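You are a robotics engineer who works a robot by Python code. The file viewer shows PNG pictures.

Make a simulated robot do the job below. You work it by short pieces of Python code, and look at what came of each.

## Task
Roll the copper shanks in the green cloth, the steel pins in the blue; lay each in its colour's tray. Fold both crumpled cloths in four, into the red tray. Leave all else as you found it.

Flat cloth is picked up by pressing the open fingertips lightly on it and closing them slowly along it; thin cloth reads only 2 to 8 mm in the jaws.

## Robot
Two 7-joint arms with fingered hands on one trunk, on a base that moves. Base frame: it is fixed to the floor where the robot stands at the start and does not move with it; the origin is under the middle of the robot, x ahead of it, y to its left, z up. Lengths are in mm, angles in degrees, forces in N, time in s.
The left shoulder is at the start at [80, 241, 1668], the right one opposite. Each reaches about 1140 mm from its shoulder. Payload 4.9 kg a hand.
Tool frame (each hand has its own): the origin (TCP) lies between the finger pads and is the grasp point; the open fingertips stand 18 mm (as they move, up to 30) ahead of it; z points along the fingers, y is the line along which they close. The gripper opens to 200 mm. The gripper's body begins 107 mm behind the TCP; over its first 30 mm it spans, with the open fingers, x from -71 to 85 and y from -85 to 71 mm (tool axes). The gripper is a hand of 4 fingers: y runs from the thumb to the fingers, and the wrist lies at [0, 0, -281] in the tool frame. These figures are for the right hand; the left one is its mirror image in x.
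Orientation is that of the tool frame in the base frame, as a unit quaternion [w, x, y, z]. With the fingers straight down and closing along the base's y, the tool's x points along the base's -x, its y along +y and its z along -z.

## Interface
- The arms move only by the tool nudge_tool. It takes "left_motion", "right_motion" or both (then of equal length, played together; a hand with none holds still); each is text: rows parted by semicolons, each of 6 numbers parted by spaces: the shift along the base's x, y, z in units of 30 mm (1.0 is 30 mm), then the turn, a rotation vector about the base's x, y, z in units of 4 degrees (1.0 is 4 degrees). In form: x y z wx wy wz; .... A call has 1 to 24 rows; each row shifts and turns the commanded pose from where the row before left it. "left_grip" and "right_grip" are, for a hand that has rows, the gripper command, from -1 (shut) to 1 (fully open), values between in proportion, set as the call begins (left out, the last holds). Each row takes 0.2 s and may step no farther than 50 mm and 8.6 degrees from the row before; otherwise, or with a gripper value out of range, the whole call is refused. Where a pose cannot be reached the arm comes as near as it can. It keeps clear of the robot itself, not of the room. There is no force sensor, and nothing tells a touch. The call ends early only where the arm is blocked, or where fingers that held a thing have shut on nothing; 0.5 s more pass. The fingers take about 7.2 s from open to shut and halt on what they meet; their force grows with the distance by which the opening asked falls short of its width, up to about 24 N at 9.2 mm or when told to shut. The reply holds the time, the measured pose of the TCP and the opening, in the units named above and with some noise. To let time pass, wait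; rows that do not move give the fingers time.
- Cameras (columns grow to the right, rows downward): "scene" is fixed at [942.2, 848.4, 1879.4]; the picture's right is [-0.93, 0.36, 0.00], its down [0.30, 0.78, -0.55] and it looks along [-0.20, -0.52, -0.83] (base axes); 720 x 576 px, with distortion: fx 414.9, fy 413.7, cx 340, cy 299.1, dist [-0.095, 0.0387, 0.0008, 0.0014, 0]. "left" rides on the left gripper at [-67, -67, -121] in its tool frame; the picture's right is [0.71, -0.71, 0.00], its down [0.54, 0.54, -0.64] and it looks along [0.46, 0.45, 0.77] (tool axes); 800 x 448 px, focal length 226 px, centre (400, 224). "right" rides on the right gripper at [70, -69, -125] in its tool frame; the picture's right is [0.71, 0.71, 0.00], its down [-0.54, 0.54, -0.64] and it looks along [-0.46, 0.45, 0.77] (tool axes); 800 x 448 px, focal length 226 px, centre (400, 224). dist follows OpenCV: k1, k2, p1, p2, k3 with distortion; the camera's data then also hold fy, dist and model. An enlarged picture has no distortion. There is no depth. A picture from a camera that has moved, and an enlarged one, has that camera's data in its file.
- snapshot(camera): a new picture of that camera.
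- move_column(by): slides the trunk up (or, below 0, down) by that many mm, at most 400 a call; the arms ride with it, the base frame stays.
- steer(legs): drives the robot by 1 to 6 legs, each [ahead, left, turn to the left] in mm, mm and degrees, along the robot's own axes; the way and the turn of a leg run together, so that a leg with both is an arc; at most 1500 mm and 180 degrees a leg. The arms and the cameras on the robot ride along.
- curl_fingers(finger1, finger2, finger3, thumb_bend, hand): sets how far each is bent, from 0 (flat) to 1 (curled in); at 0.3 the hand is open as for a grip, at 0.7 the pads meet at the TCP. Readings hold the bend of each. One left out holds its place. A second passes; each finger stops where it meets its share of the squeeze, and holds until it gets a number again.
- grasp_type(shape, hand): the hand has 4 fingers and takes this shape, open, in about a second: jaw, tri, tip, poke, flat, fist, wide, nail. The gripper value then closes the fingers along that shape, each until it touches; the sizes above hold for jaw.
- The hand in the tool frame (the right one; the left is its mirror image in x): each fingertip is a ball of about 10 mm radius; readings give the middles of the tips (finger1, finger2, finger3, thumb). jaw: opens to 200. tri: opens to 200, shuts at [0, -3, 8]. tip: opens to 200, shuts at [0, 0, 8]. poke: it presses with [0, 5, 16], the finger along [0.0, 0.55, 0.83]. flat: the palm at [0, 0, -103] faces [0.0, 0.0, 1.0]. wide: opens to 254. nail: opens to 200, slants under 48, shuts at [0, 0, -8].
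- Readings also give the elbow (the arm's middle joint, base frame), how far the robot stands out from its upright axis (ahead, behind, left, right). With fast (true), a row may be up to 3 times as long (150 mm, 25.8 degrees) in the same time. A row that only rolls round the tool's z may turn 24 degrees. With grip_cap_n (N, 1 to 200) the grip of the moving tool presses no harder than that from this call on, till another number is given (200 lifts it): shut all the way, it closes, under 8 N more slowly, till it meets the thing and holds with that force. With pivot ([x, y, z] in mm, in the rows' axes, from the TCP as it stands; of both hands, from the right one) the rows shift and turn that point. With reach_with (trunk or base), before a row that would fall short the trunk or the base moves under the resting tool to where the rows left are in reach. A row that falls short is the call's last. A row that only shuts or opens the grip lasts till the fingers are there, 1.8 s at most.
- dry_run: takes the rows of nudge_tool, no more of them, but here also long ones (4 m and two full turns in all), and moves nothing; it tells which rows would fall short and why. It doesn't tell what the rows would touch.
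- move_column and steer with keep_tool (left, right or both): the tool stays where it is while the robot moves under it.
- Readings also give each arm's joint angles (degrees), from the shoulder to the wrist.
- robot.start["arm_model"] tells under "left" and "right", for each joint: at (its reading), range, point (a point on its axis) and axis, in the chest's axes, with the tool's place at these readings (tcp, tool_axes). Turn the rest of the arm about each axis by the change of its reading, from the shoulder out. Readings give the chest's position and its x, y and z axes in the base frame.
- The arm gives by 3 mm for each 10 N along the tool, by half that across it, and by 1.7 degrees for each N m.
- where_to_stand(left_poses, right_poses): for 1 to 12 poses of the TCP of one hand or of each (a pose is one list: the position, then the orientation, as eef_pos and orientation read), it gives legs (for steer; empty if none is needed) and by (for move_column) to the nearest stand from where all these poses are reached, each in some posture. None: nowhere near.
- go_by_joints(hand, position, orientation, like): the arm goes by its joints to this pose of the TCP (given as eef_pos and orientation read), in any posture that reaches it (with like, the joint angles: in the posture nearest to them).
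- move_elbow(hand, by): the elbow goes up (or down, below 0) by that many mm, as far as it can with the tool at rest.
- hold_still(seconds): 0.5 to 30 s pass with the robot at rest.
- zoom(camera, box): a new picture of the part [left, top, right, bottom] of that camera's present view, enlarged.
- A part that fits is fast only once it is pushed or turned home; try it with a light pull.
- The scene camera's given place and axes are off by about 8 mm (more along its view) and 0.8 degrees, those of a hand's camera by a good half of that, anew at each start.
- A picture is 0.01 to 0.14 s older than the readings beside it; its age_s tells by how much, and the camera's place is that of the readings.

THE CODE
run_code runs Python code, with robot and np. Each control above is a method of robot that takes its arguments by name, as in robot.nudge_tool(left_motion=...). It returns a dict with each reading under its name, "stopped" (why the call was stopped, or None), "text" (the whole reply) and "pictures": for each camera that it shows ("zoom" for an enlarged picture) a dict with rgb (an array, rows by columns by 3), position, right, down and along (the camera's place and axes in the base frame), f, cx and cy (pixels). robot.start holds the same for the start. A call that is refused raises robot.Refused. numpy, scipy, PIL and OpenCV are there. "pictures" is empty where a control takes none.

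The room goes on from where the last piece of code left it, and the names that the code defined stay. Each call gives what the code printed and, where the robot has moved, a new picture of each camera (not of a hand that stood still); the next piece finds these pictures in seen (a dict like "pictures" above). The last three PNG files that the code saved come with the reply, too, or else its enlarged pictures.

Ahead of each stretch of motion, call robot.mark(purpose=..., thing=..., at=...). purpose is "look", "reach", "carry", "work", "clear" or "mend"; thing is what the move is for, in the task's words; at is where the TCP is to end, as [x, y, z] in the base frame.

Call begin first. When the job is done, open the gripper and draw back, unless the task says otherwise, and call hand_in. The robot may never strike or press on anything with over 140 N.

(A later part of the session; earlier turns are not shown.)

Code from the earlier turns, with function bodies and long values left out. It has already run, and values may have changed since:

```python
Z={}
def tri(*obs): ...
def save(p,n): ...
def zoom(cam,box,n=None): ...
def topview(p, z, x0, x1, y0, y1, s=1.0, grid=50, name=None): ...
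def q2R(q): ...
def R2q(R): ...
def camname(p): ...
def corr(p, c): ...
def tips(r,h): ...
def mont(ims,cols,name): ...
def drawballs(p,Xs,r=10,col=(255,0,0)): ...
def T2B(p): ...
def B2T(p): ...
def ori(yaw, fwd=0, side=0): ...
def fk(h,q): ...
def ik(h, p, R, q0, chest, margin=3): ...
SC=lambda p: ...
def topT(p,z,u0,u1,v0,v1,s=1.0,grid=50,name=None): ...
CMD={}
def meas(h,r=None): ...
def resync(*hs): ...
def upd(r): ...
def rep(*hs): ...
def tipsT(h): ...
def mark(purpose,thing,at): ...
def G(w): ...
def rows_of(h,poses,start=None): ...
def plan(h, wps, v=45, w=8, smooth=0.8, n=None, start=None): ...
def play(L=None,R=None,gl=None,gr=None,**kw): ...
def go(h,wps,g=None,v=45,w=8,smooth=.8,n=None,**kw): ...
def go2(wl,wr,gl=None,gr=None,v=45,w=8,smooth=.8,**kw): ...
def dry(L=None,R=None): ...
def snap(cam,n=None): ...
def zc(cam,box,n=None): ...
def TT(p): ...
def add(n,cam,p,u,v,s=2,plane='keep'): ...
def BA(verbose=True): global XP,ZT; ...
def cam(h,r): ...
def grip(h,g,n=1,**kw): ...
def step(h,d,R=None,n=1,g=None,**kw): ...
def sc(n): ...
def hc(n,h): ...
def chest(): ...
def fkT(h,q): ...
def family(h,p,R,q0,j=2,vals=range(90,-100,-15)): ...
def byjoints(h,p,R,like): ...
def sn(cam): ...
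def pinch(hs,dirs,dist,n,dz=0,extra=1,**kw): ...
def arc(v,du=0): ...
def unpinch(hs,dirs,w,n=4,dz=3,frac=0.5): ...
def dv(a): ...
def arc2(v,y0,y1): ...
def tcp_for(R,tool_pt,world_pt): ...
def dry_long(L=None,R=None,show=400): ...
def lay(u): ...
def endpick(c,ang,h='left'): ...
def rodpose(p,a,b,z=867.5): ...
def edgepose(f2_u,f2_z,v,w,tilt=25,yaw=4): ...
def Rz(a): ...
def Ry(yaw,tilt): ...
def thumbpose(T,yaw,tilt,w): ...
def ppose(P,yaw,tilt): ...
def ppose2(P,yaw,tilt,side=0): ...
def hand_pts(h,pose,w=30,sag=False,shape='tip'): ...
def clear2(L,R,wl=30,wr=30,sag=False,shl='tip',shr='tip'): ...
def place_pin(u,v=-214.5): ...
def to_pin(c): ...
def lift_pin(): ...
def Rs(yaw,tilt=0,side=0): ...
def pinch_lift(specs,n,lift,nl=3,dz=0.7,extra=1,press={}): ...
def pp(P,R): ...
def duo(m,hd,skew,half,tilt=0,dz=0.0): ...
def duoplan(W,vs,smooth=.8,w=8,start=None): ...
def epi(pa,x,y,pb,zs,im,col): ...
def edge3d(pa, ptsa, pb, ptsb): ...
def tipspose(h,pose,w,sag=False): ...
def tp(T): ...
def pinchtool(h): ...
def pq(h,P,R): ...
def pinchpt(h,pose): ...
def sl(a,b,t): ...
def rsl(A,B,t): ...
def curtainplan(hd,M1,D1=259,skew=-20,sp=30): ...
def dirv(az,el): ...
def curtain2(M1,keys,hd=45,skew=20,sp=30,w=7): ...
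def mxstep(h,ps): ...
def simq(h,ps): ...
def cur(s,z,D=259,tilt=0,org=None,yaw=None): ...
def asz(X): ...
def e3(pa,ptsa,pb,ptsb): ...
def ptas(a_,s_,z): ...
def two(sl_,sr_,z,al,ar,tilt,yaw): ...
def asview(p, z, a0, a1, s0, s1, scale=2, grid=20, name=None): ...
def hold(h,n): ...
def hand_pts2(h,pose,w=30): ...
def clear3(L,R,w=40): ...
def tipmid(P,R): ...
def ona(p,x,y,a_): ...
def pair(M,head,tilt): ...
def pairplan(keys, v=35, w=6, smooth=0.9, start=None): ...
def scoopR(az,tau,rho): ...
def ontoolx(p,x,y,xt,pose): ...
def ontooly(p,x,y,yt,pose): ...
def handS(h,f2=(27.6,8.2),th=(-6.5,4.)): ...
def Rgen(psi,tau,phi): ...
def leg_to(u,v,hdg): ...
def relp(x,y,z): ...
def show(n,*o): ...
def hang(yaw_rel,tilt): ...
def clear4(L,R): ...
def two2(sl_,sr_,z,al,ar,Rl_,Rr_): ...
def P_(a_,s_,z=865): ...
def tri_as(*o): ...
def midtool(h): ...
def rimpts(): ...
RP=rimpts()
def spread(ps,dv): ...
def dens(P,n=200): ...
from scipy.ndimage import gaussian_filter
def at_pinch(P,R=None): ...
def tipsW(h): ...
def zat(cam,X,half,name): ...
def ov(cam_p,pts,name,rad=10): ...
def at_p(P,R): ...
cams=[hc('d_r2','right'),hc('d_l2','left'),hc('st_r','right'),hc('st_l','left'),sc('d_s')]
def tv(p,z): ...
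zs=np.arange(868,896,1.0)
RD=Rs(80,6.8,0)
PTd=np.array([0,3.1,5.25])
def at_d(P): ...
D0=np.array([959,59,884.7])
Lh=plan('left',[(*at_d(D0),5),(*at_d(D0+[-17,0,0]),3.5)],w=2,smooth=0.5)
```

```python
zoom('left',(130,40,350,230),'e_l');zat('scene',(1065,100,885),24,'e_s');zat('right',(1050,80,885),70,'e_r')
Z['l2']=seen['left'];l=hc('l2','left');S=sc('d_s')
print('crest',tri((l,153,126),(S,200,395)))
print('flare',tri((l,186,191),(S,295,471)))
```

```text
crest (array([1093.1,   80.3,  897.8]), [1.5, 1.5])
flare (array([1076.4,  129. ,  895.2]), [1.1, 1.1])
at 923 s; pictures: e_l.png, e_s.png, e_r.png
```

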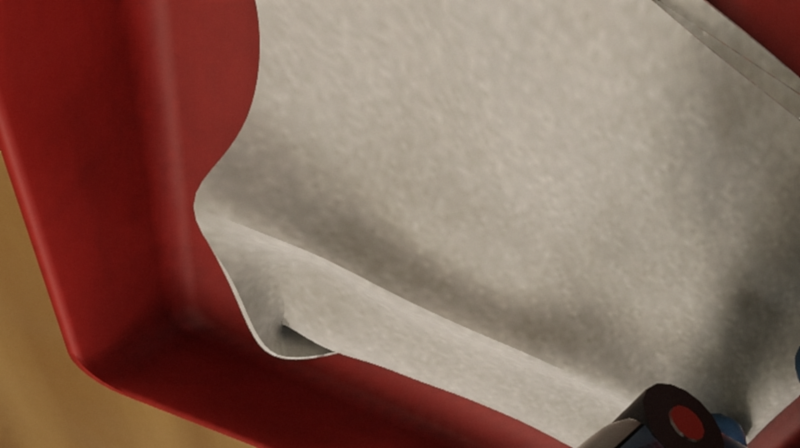

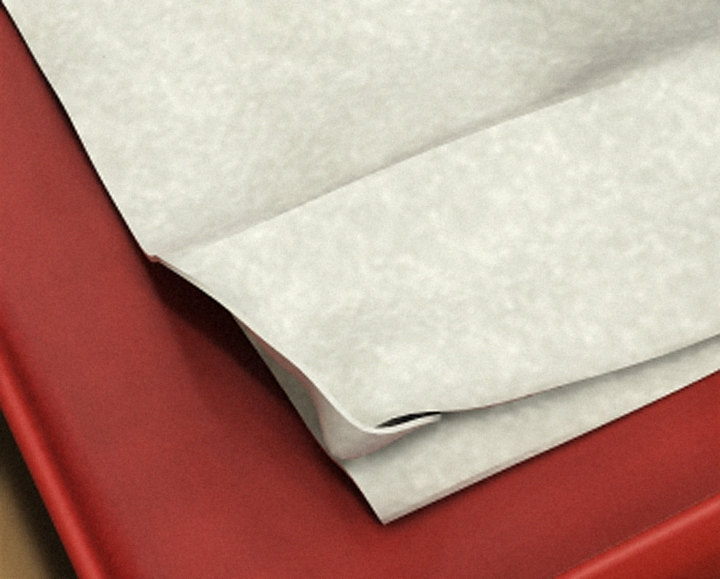

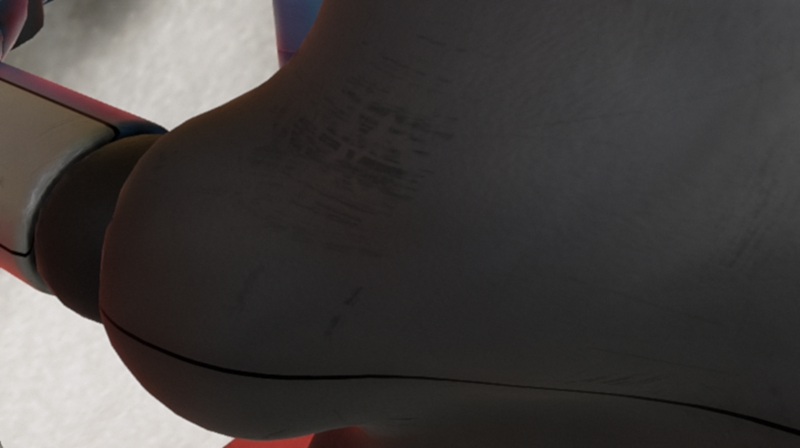

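```python
mark('clear','white cloth in the red tray',(930,85,975))
Lh=plan('left',[(*at_d(D0+[-15,0,22]),8),(*at_d(D0+[-25,26,85]),20)],w=2,smooth=0.7)
play(Lh);rep('left')
zat('left',(1030,70,880),170,'d_l');zat('scene',(1015,60,880),56,'d_s');zat('right',(1030,70,880),100,'d_r');
```

```text
left p [934.6  80.6 974.9] err [ 1.2 -0.7  0.4] rot err [-0.3 -0.1 -0.2] w 52.0 fingers q [19, 80, -111, 69, 82, -71, 135]
   tips [[26.2, -0.2, -57.1], [-0.3, 29.7, 8.4], [146.3, -0.1, -12.1], [-0.4, -22.1, 1.0]] bend [1.0, 0.62, 0.0, 0.63]
at 925 s; pictures: scene, left, d_l.png, d_s.png, d_r.png
```

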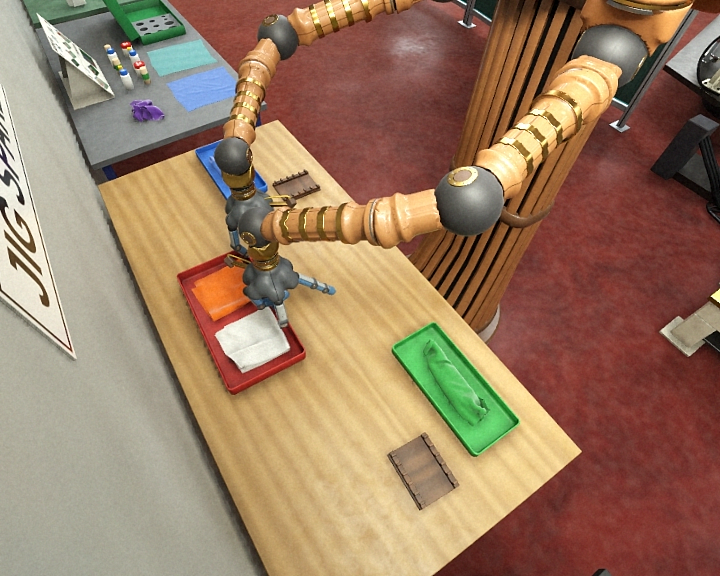

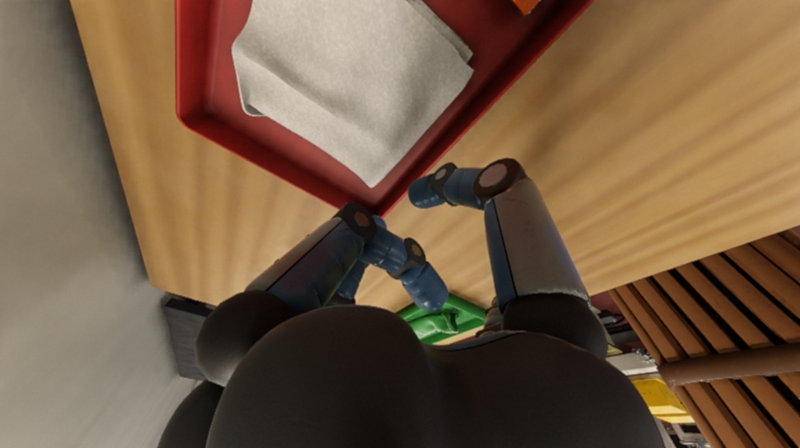

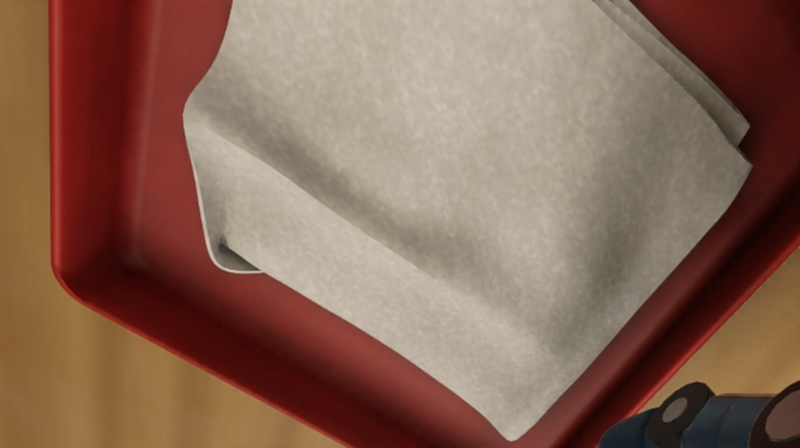

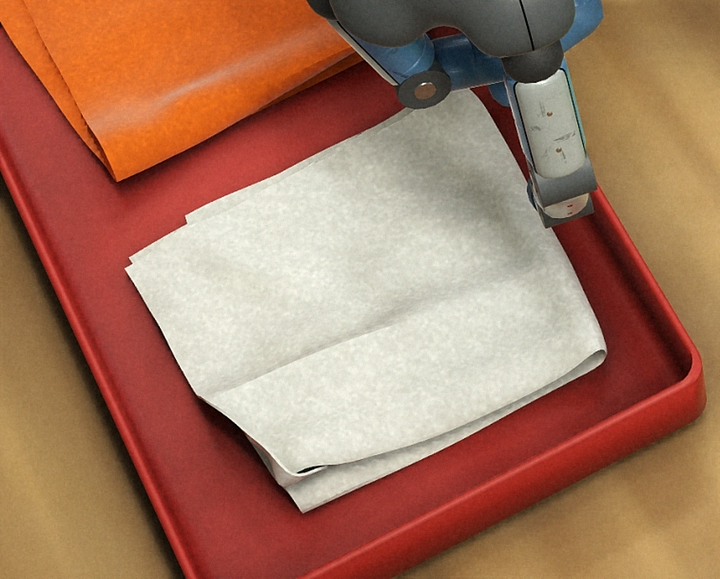

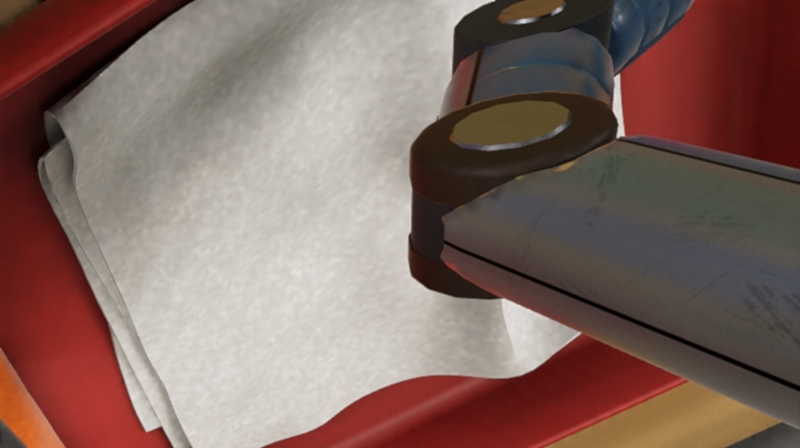

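```python
B,S,A=hc('d_l','left'),sc('d_s'),hc('d_r','right')
print('crest',tri((B,183,120),(S,200,396),(A,517,375)))
print('flare',tri((B,220,268),(S,294,472)))
print('vertex',tri((B,222,243),(S,303,468)))
el=dens([(232,0),(225,40),(205,75),(186,100),(183,125),(193,165),(203,215),(213,258),(228,272),(262,272)],300)
for q in [(150,305),(170,345),(190,383),(200,396),(220,410),(245,430),(270,452),(290,470),(310,472),(326,467)]:
    res=[tri((B,*e),(S,*q)) for e in el];i=int(np.argmin([t[1][0] for t in res]));print('far edge',q,el[i].round(0),res[i])
el=dens([(222,243),(262,270),(320,303),(380,340),(440,382),(490,422),(512,440)],300)
for q in [(330,465),(380,454),(430,440),(480,415),(530,390),(580,362),(603,350)]:
    res=[tri((B,*e),(S,*q)) for e in el];i=int(np.argmin([t[1][0] for t in res]));print('left crease',q,el[i].round(0),res[i])
```

```text
crest (array([1092.9,   82.7,  900. ]), [1.6, 2.1, 0.8])
flare (array([1076.1,  129.6,  895.3]), [0.2, 0.2])
vertex (array([1075.8,  124.7,  888.6]), [4.2, 4.2])
far edge (150, 305) [232.   0.] (array([1088.5,   40.1,  905.9]), [8.3, 8.3])
far edge (170, 345) [232.   0.] (array([1092.8,   47.6,  887.1]), [3.7, 3.7])
far edge (190, 383) [229.  17.] (array([1095.8,   58.2,  873.3]), [0.0, 0.0])
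far edge (200, 396) [210.  67.] (array([1094.6,   71.4,  882.8]), [0.0, 0.0])
far edge (220, 410) [188. 144.] (array([1090.2,   90.6,  898.7]), [0.0, 0.0])
far edge (245, 430) [199. 193.] (array([1085.2,  104.2,  898.8]), [0.0, 0.0])
far edge (270, 452) [208. 237.] (array([1080.5,  118.2,  898.3]), [0.0, 0.0])
far edge (290, 470) [219. 264.] (array([1076.9,  128.1,  895.3]), [0.0, 0.0])
far edge (310, 472) [246. 272.] (array([1070.2,  129.7,  888.6]), [0.0, 0.0])
far edge (326, 467) [262. 272.] (array([1064.8,  128.6,  884.6]), [1.2, 1.2])
left crease (330, 465) [274. 277.] (array([1061.9,  128.3,  883.1]), [0.0, 0.0])
left crease (380, 454) [325. 306.] (array([1042.2,  131.6,  877.2]), [0.1, 0.1])
left crease (430, 440) [372. 335.] (array([1021.5,  134.7,  873. ]), [0.1, 0.1])
left crease (480, 415) [416. 365.] (array([999. , 135.8, 873.8]), [0.1, 0.1])
left crease (530, 390) [457. 396.] (array([976.1, 137.4, 875.6]), [0.1, 0.1])
left crease (580, 362) [496. 427.] (array([952.9, 138.8, 879.5]), [0.0, 0.0])
left crease (603, 350) [512. 440.] (array([942.5, 139.7, 881. ]), [0.2, 0.2])
at 925 s; pictures: none, as the robot has not moved
```

```python
RS=Rs(28,22,0);PTs=np.array([0,4.5,7.])
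def at_s(P): return (np.array(P,float)-RS@PTs,RS)
La=plan('left',[(*at_s((1045,96,950)),16),(*at_s((1068,97,918)),10)],w=6.5,smooth=1.0)
Lb=plan('left',[(*at_s((1068,98,904)),6),(*at_s((1069,106,896)),4),(*at_s((1070,112,887.5)),3.5)],smooth=0.6,start=La[-1])
print(len(La),len(Lb),mxstep('left',La))
PR,rr=hand_pts2('right',CMD['right'],w=13)
for ps in La[::2]+Lb[::3]+[Lb[-1]]:
    P,rad=hand_pts2('left',ps,w=10)
    d=(np.linalg.norm(P[:,None]-RP[None],axis=2).min(1)-rad).min()
    dh=(np.linalg.norm(P[:,None]-PR[None],axis=2)-rad[:,None]-rr[None]).min()
    print(ps[0].round(0),'rim',round(d),'other hand',round(dh),'low',round((P[:,2]-rad).min()))
for t in([0,15,8.8],[0,-6,5]): print((Lb[-1][0]+RS@np.array(t)).round(1))
r=robot.dry_run(left_motion=rows_of('left',La+Lb[1::2]+[Lb[-1]]));print(r['text'][:200])
```

```text
15 10 (np.float64(12.4), np.float64(6.2))
[938.  82. 974.] rim 57 other hand 57 low 952
[957.  84. 970.] rim 61 other hand 60 low 948
[981.  87. 966.] rim 71 other hand 53 low 942
[1005.   89.  961.] rim 61 other hand 50 low 937
[1028.   92.  956.] rim 64 other hand 53 low 931
[1045.   93.  945.] rim 60 other hand 62 low 920
[1056.   94.  931.] rim 51 other hand 71 low 906
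[1062.   94.  923.] rim 44 other hand 75 low 898
[1062.   94.  920.] rim 43 other hand 75 low 895
[1062.   97.  907.] rim 36 other hand 75 low 882
[1063.  104.  899.] rim 35 other hand 80 low 874
[1064.  109.  892.] rim 34 other hand 84 low 867
[1064.  109.  892.] rim 34 other hand 84 low 867
[1079.2  116.9  889.8]
[1060.7  107.1  885.4]
every row is in reach
left fingertips at the last pose, as now bent (base frame): [[990.0, 326.0, 945.0], [1046.0, 339.0, 896.0], [926.0, 429.0, 904.0], [1007.0, 307.0, 883.0]]
at 925 s; pictures: scene
```

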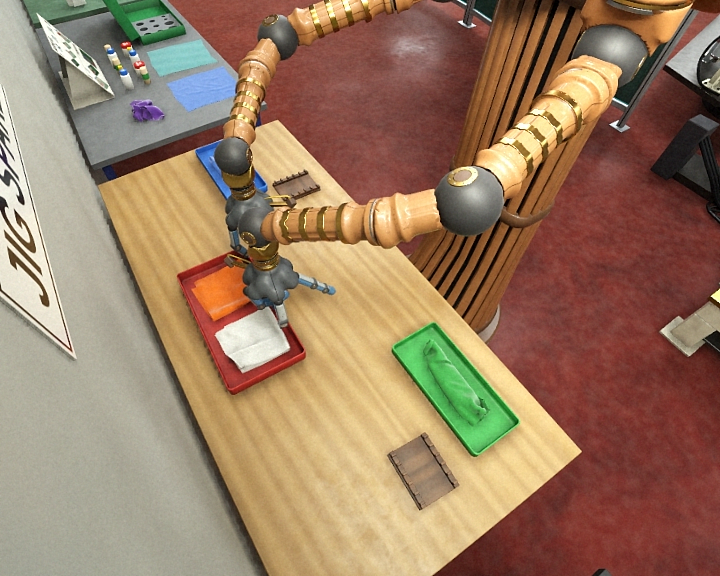

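```python
mark('mend','wave in the white cloth',Lb[-1][0])
upd(robot.curl_fingers(finger2=0.675,thumb_bend=0.695,hand='left'))
Lh=plan('left',[(*at_s((1045,96,950)),18),(*at_s((1067,97,918)),12),(*at_s((1068,98,904)),6),(*at_s((1069,106,896)),4),(*at_s((1070,112,887.5)),3.5)],w=7,smooth=0.6)
print(len(Lh),mxstep('left',Lh))
play(Lh);rep('left');print(tipsW('left').round(1))
zat('scene',(1050,90,880),36,'d_s');zat('right',(1040,65,880),95,'d_r');
```

```text
21 (np.float64(13.6), np.float64(6.8))
left p [1065.4  107.6  892.5] err [ 1.4 -1.3  0.2] rot err [-0.1 -0.   0.3] w 52.0 fingers q [8, 73, -116, 42, 72, -53, 79]
   tips [[26.2, -0.2, -57.1], [0.0, 18.1, 9.3], [146.3, -0.1, -12.1], [-0.4, -7.6, 4.1]] bend [1.0, 0.67, 0.0, 0.69]
[[1034.   120.6  945.3]
 [1083.3  117.2  890.6]
 [ 992.   234.3  903.3]
 [1060.8  104.6  885.9]]
at 932 s; pictures: scene, left, d_s.png, d_r.png
```

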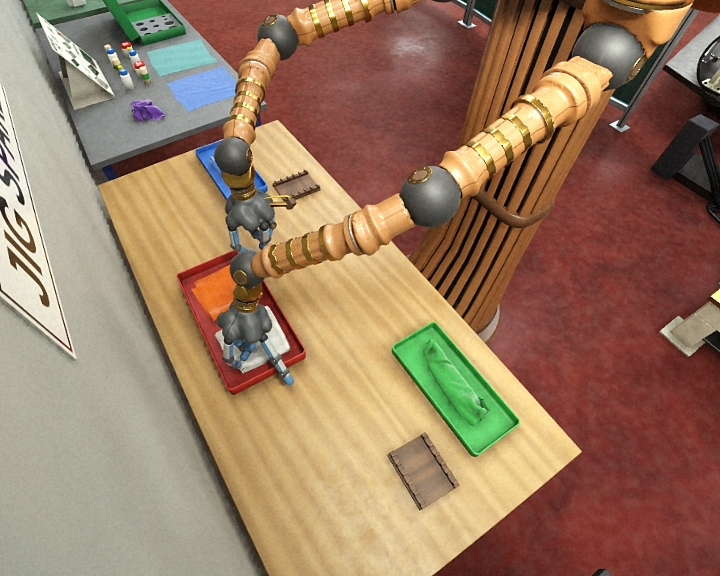

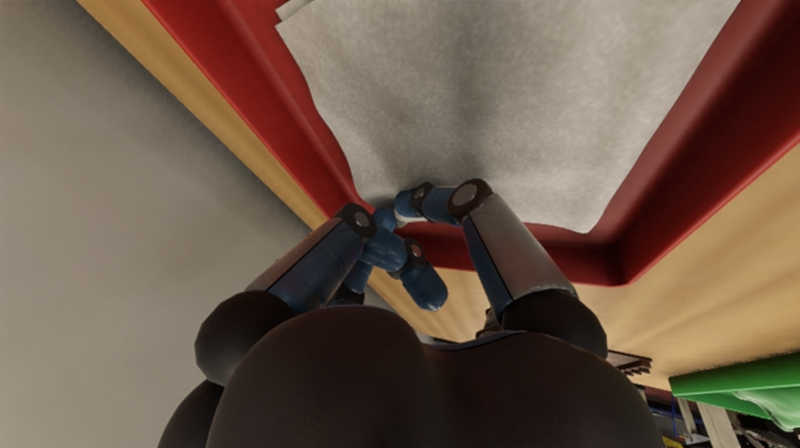

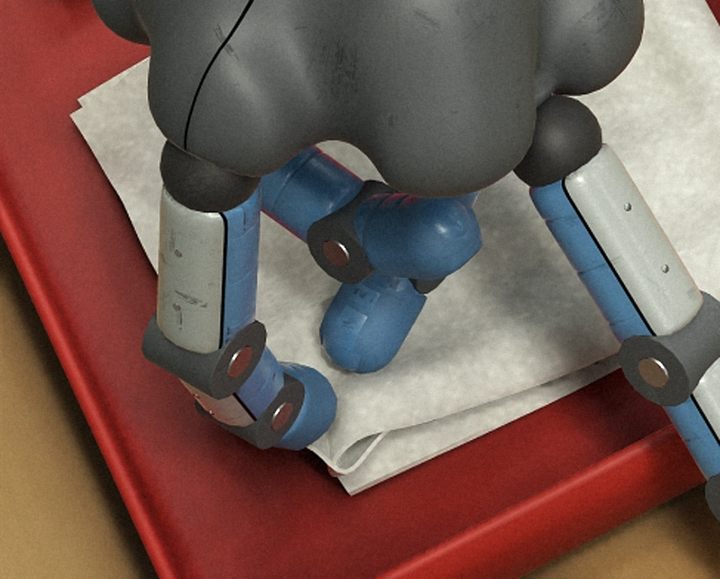

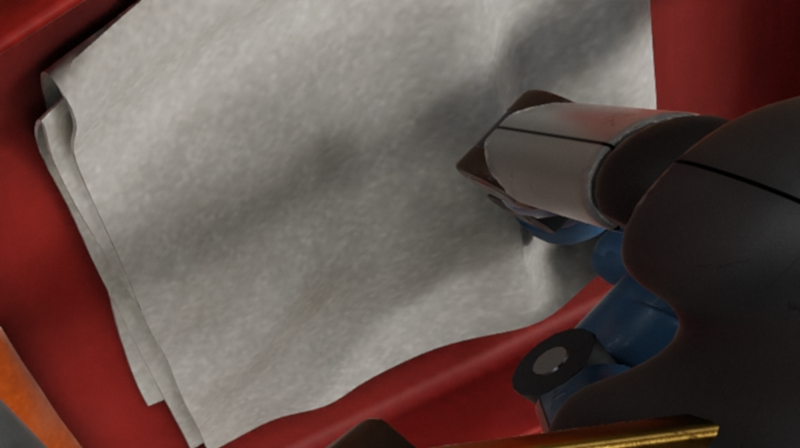

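```python
Lh=plan('left',[(*at_s((1070,119,887.2)),3)],smooth=0.5)
play(Lh)
mark('clear','white cloth in the red tray',(975,150,990))
Lh=plan('left',[(*at_s((1070,119,912)),7),(*at_s((1040,130,960)),18),(*at_s((980,152,985)),24)],smooth=0.7)
play(Lh);rep('left')
zat('left',(1040,70,880),150,'d_l');zat('scene',(1015,60,880),56,'d_s');zat('right',(1030,70,880),110,'d_r');
```

```text
left p [975.5 148.4 989.9] err [ 1.5 -0.4  0.1] rot err [-0.1 -0.2  0.3] w 52.1 fingers q [25, 87, -121, 82, 65, -60, 99]
   tips [[26.2, -0.2, -57.1], [0.0, 18.1, 9.3], [146.3, -0.1, -12.1], [-0.4, -7.6, 4.1]] bend [1.0, 0.67, 0.0, 0.69]
at 936 s; pictures: scene, left, d_l.png, d_s.png, d_r.png
```

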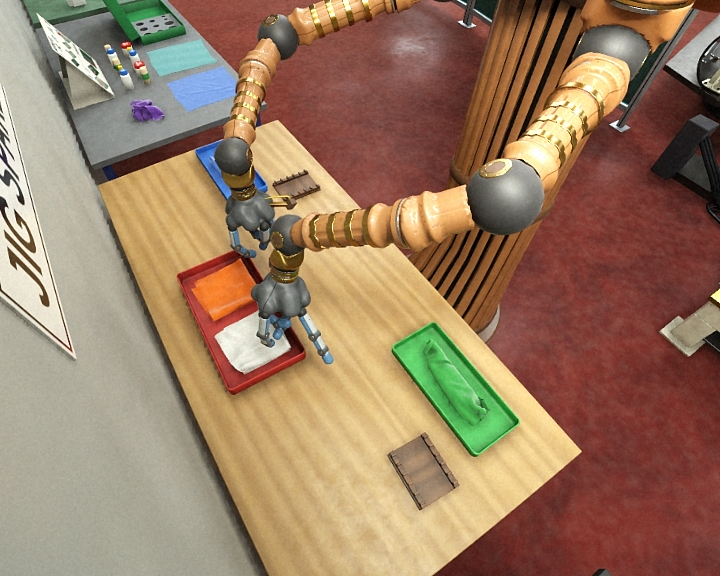

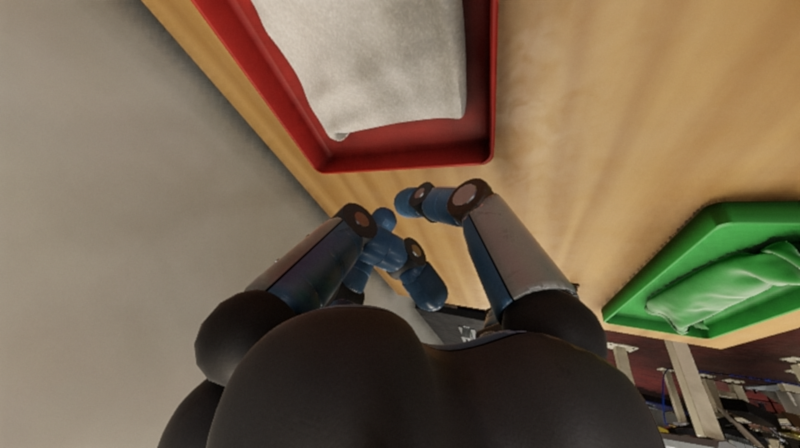

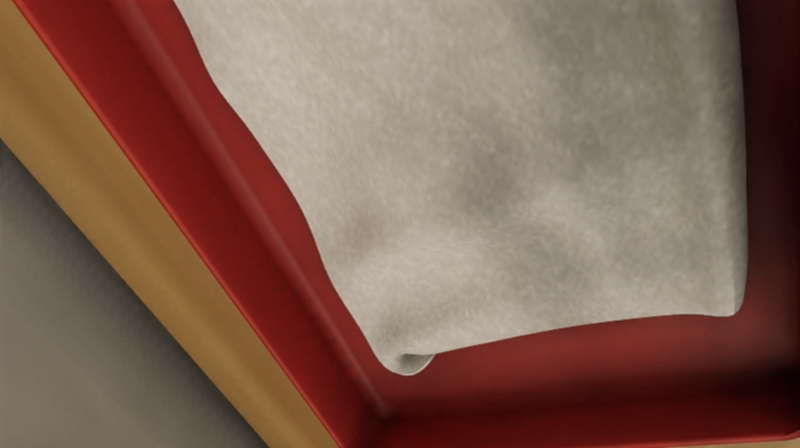

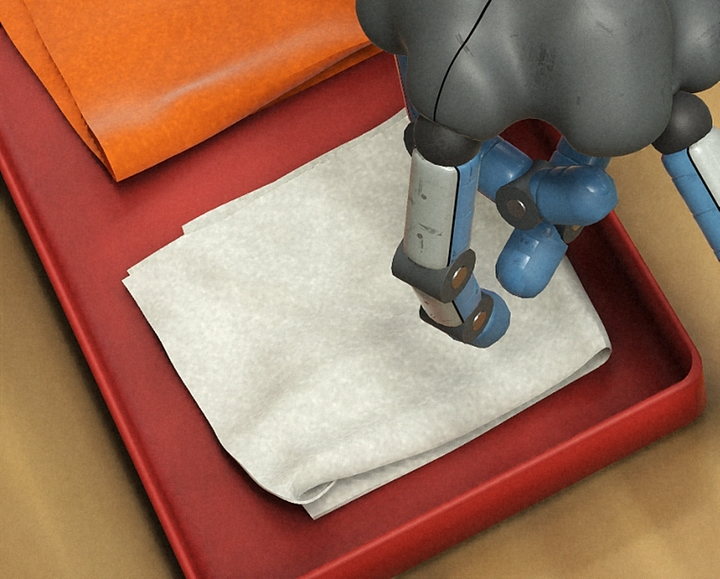

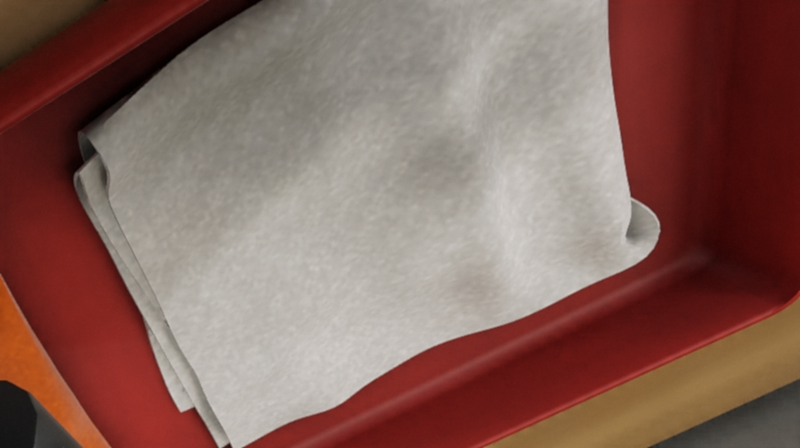

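```python
B,S,A=hc('d_l','left'),sc('d_s'),hc('d_r','right')
er=dens([(233,446),(270,425),(310,415),(345,402),(385,373),(440,345),(490,330),(530,316),(570,293),(610,277),(640,263),(658,240),(655,215),(632,197)],400)
for q in [(150,325),(175,370),(200,408),(222,445),(250,475),(275,494),(295,503),(315,501),(335,483)]:
    res=[tri((A,*e),(S,*q)) for e in er];i=int(np.argmin([t[1][0] for t in res]));print('far edge',q,er[i].round(0),res[i])
print('vertex',tri((A,626,236),(B,400,354),(S,297,495)))
print('C',tri((A,232,447),(S,122,280)),'4th',tri((A,181,411),(S,182,225)))
i2=topview(S,874,900,1130,-50,170,s=3,grid=25,name='d_top')
```

```text
far edge (150, 325) [300. 418.] (array([1099.4,   23.5,  872.8]), [0.0, 0.0])
far edge (175, 370) [368. 385.] (array([1098.8,   49.8,  874.5]), [0.1, 0.1])
far edge (200, 408) [426. 352.] (array([1096.8,   72. ,  874.8]), [0.0, 0.0])
far edge (222, 445) [505. 325.] (array([1095.7,   96. ,  881.5]), [0.0, 0.0])
far edge (250, 475) [576. 291.] (array([1091.4,  116.8,  886.1]), [0.0, 0.0])
far edge (275, 494) [641. 261.] (array([1086.3,  132.9,  892.3]), [0.0, 0.0])
far edge (295, 503) [658. 236.] (array([1081.1,  139.7,  890.3]), [0.1, 0.1])
far edge (315, 501) [652. 213.] (array([1073.8,  141.3,  886.5]), [0.0, 0.0])
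far edge (335, 483) [632. 197.] (array([1064. ,  137. ,  884.7]), [0.6, 0.6])
vertex (array([1079.2,  133.5,  884.6]), [1.0, 1.3, 0.7])
C (array([1100.7,   -4.1,  869.9]), [0.9, 0.9]) 4th (array([1068.2,  -16.2,  870.1]), [0.5, 0.5])
at 936 s; pictures: d_top.png
```

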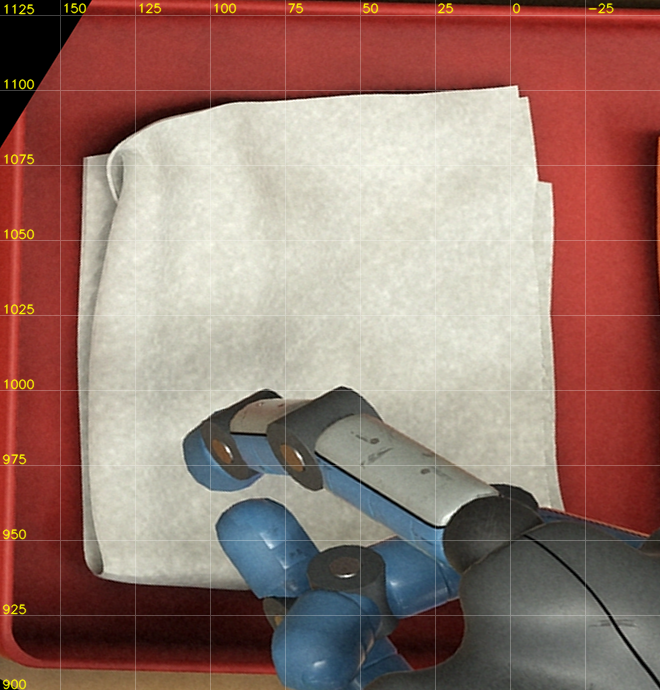

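```python
Lh=plan('left',[((880,200,1090),None,30),((720,250,1150),None,30)],smooth=1.2)
Rh=plan('right',[((820,-180,1100),None,26),((720,-250,1150),None,22)],smooth=1.2,n=len(Lh))
print(len(Lh),mxstep('left',Lh),mxstep('right',Rh))
r=robot.dry_run(left_motion=rows_of('left',Lh),right_motion=rows_of('right',Rh));print(r['text'][:120]);assert r['text'].startswith('every')
mark('clear','red tray with both folded cloths',(720,250,1150))
play(Lh,Rh,gl=1,gr=1);rep()
```

```text
14 (np.float64(28.2), np.float64(0.0)) (np.float64(24.4), np.float64(0.0))
every row is in reach
left fingertips at the last pose, as now bent (base frame): [[624.0, 395.0, 1203.0], [673.0, 401.0
left p [ 721.5  249.6 1150.1] err [ 1.5 -0.4  0.1] rot err [0.1 0.1 0.1] w 198.7 tip q [53, 107, -116, 135, 61, -69, 118]
   tips [[-145.7, -0.5, -12.6], [0.0, 110.6, 9.1], [146.3, -0.1, -12.1], [0.0, -109.1, 8.5]] bend [0.0, 0.3, 0.0, 0.31]
right p [ 720.4 -250.9 1150. ] err [ 0.4 -0.9  0. ] rot err [0.  0.1 0. ] w 199.5 tip q [60, 81, -95, 120, 84, -85, 50]
   tips [[146.4, 0.2, -13.7], [-0.5, 109.0, 8.6], [-144.3, 0.5, -11.5], [-0.5, -110.1, 8.6]] bend [0.0, 0.3, 0.0, 0.3]
at 940 s; pictures: scene, right, left
```

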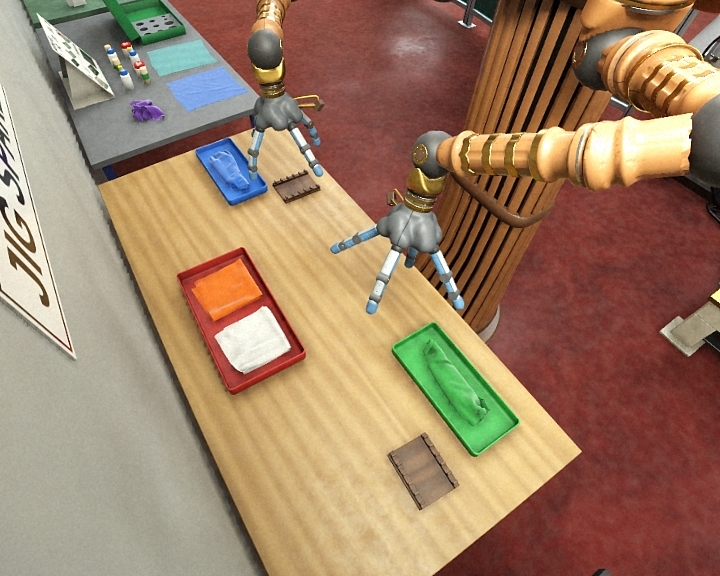

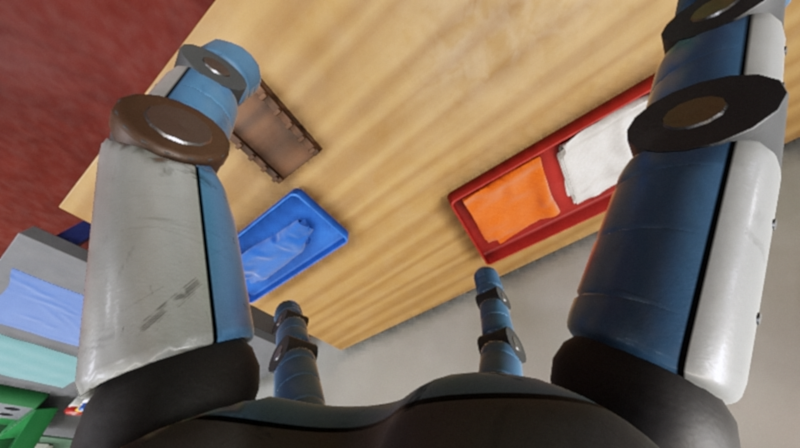

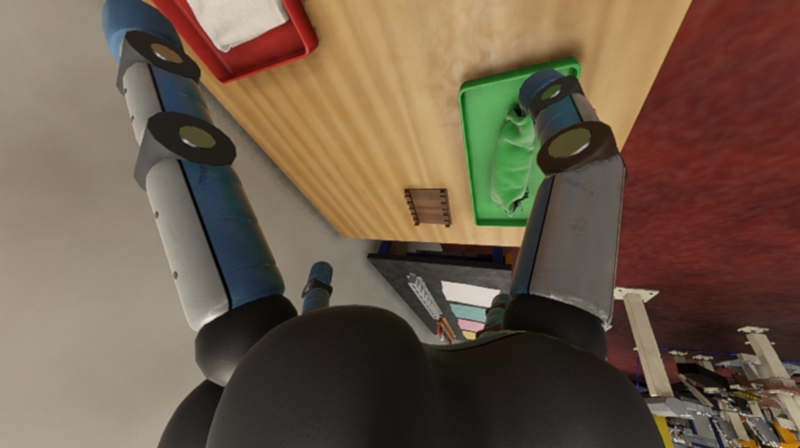

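```python
a=zoom('scene',(160,235,330,400),'f_red');b=zoom('scene',(370,310,540,515),'f_green');c=zoom('scene',(185,128,330,215),'f_blue')
now=snap('scene')
st=robot.start['pictures']['scene']['rgb']
mont([st,now['rgb']],2,'f_cmp')
mont([a['rgb'],b['rgb'],c['rgb']],2,'f_all')
topview(sc('f_red'),870,880,1160,-280,200,s=2,name='f_top');
```

```text
at 940 s; pictures: f_cmp.png, f_all.png, f_top.png
```

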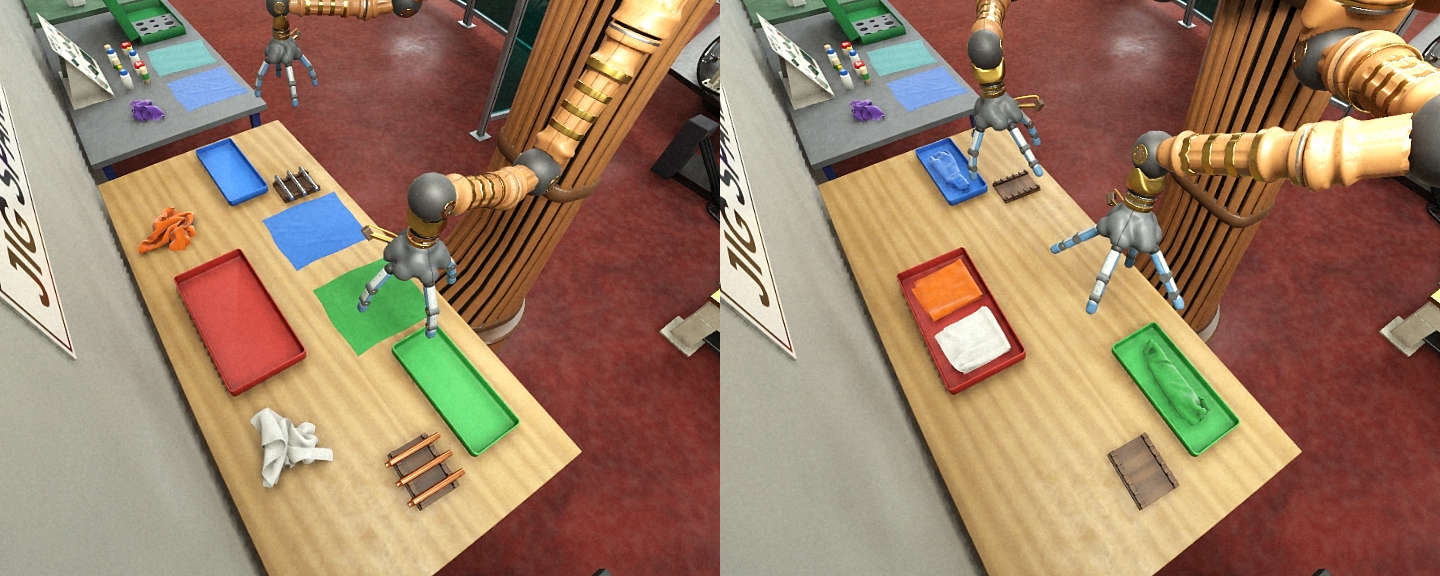

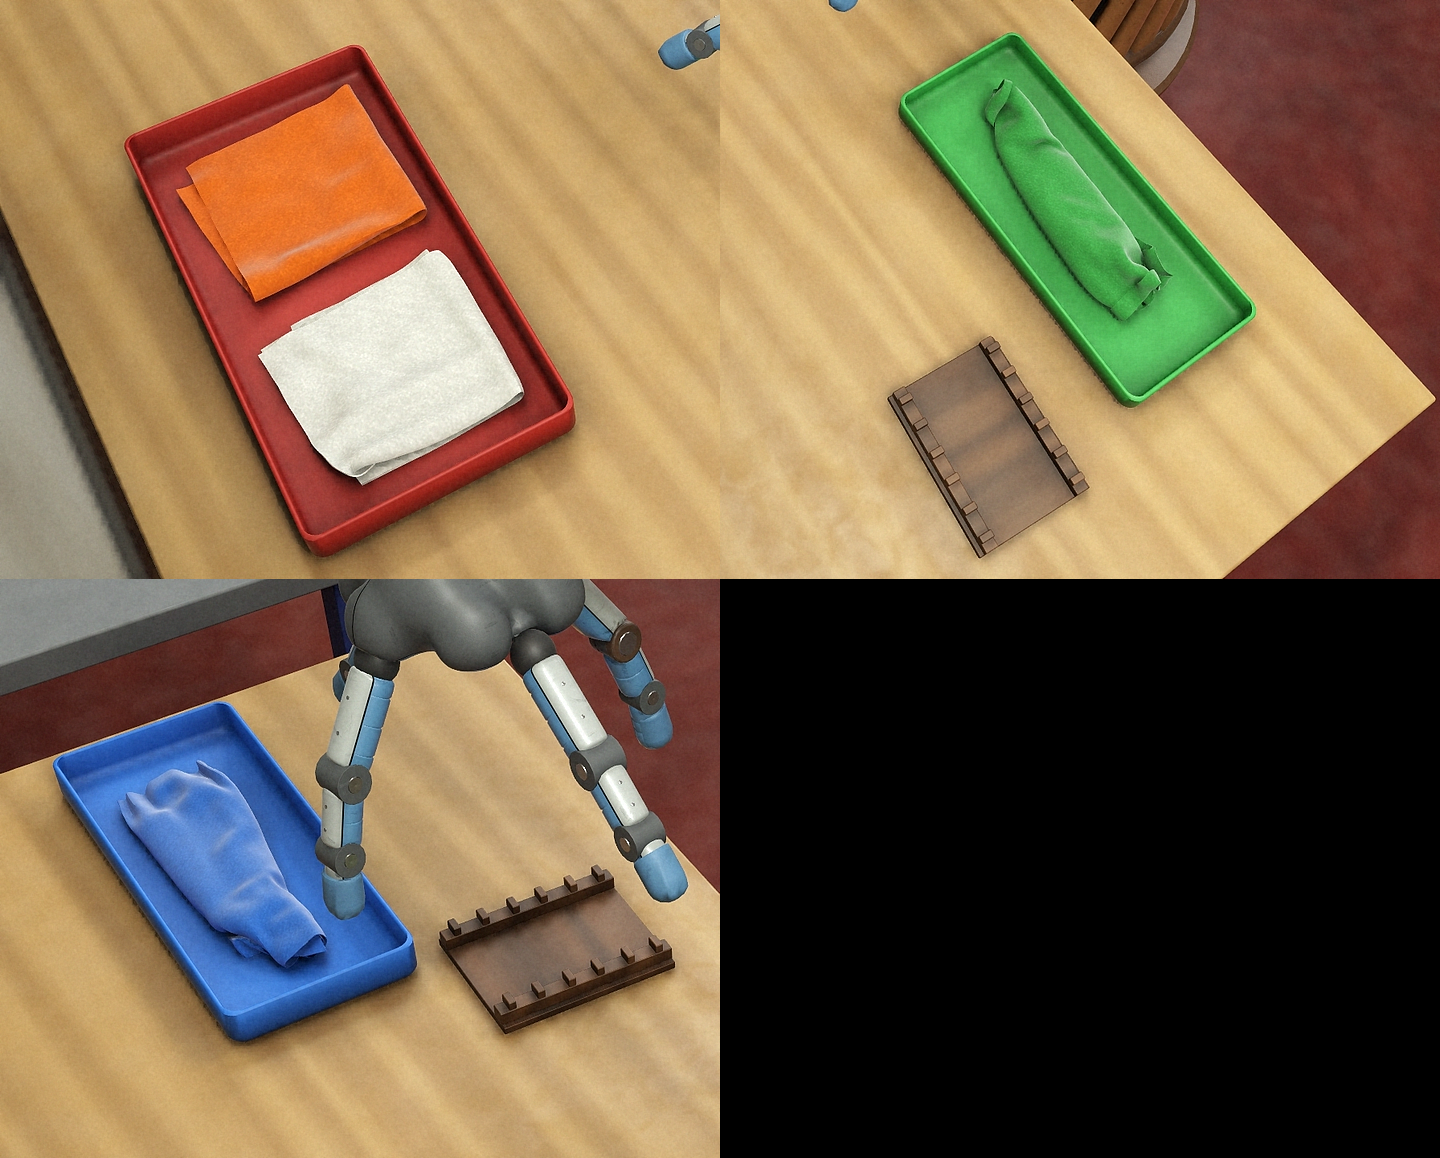

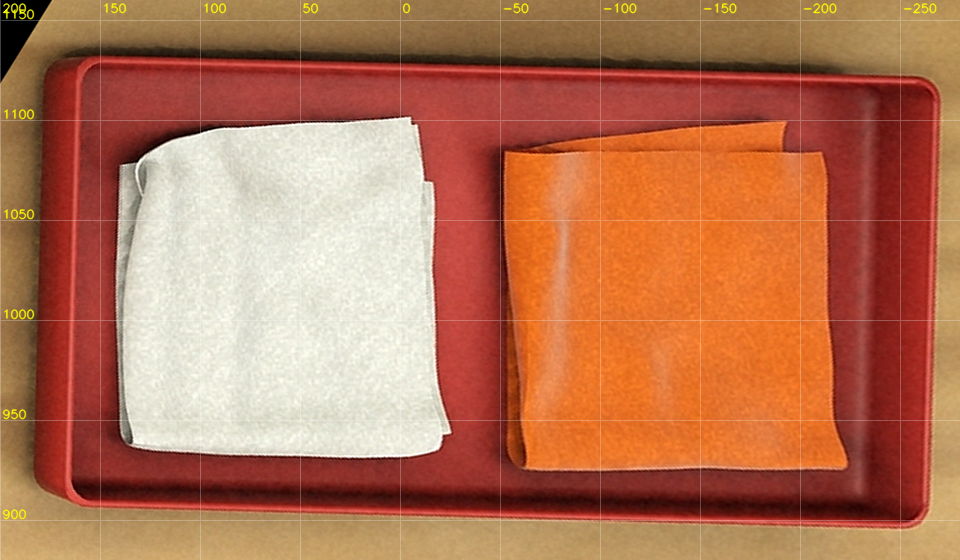

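Request:
hand_in()

```text
Handed in.
```

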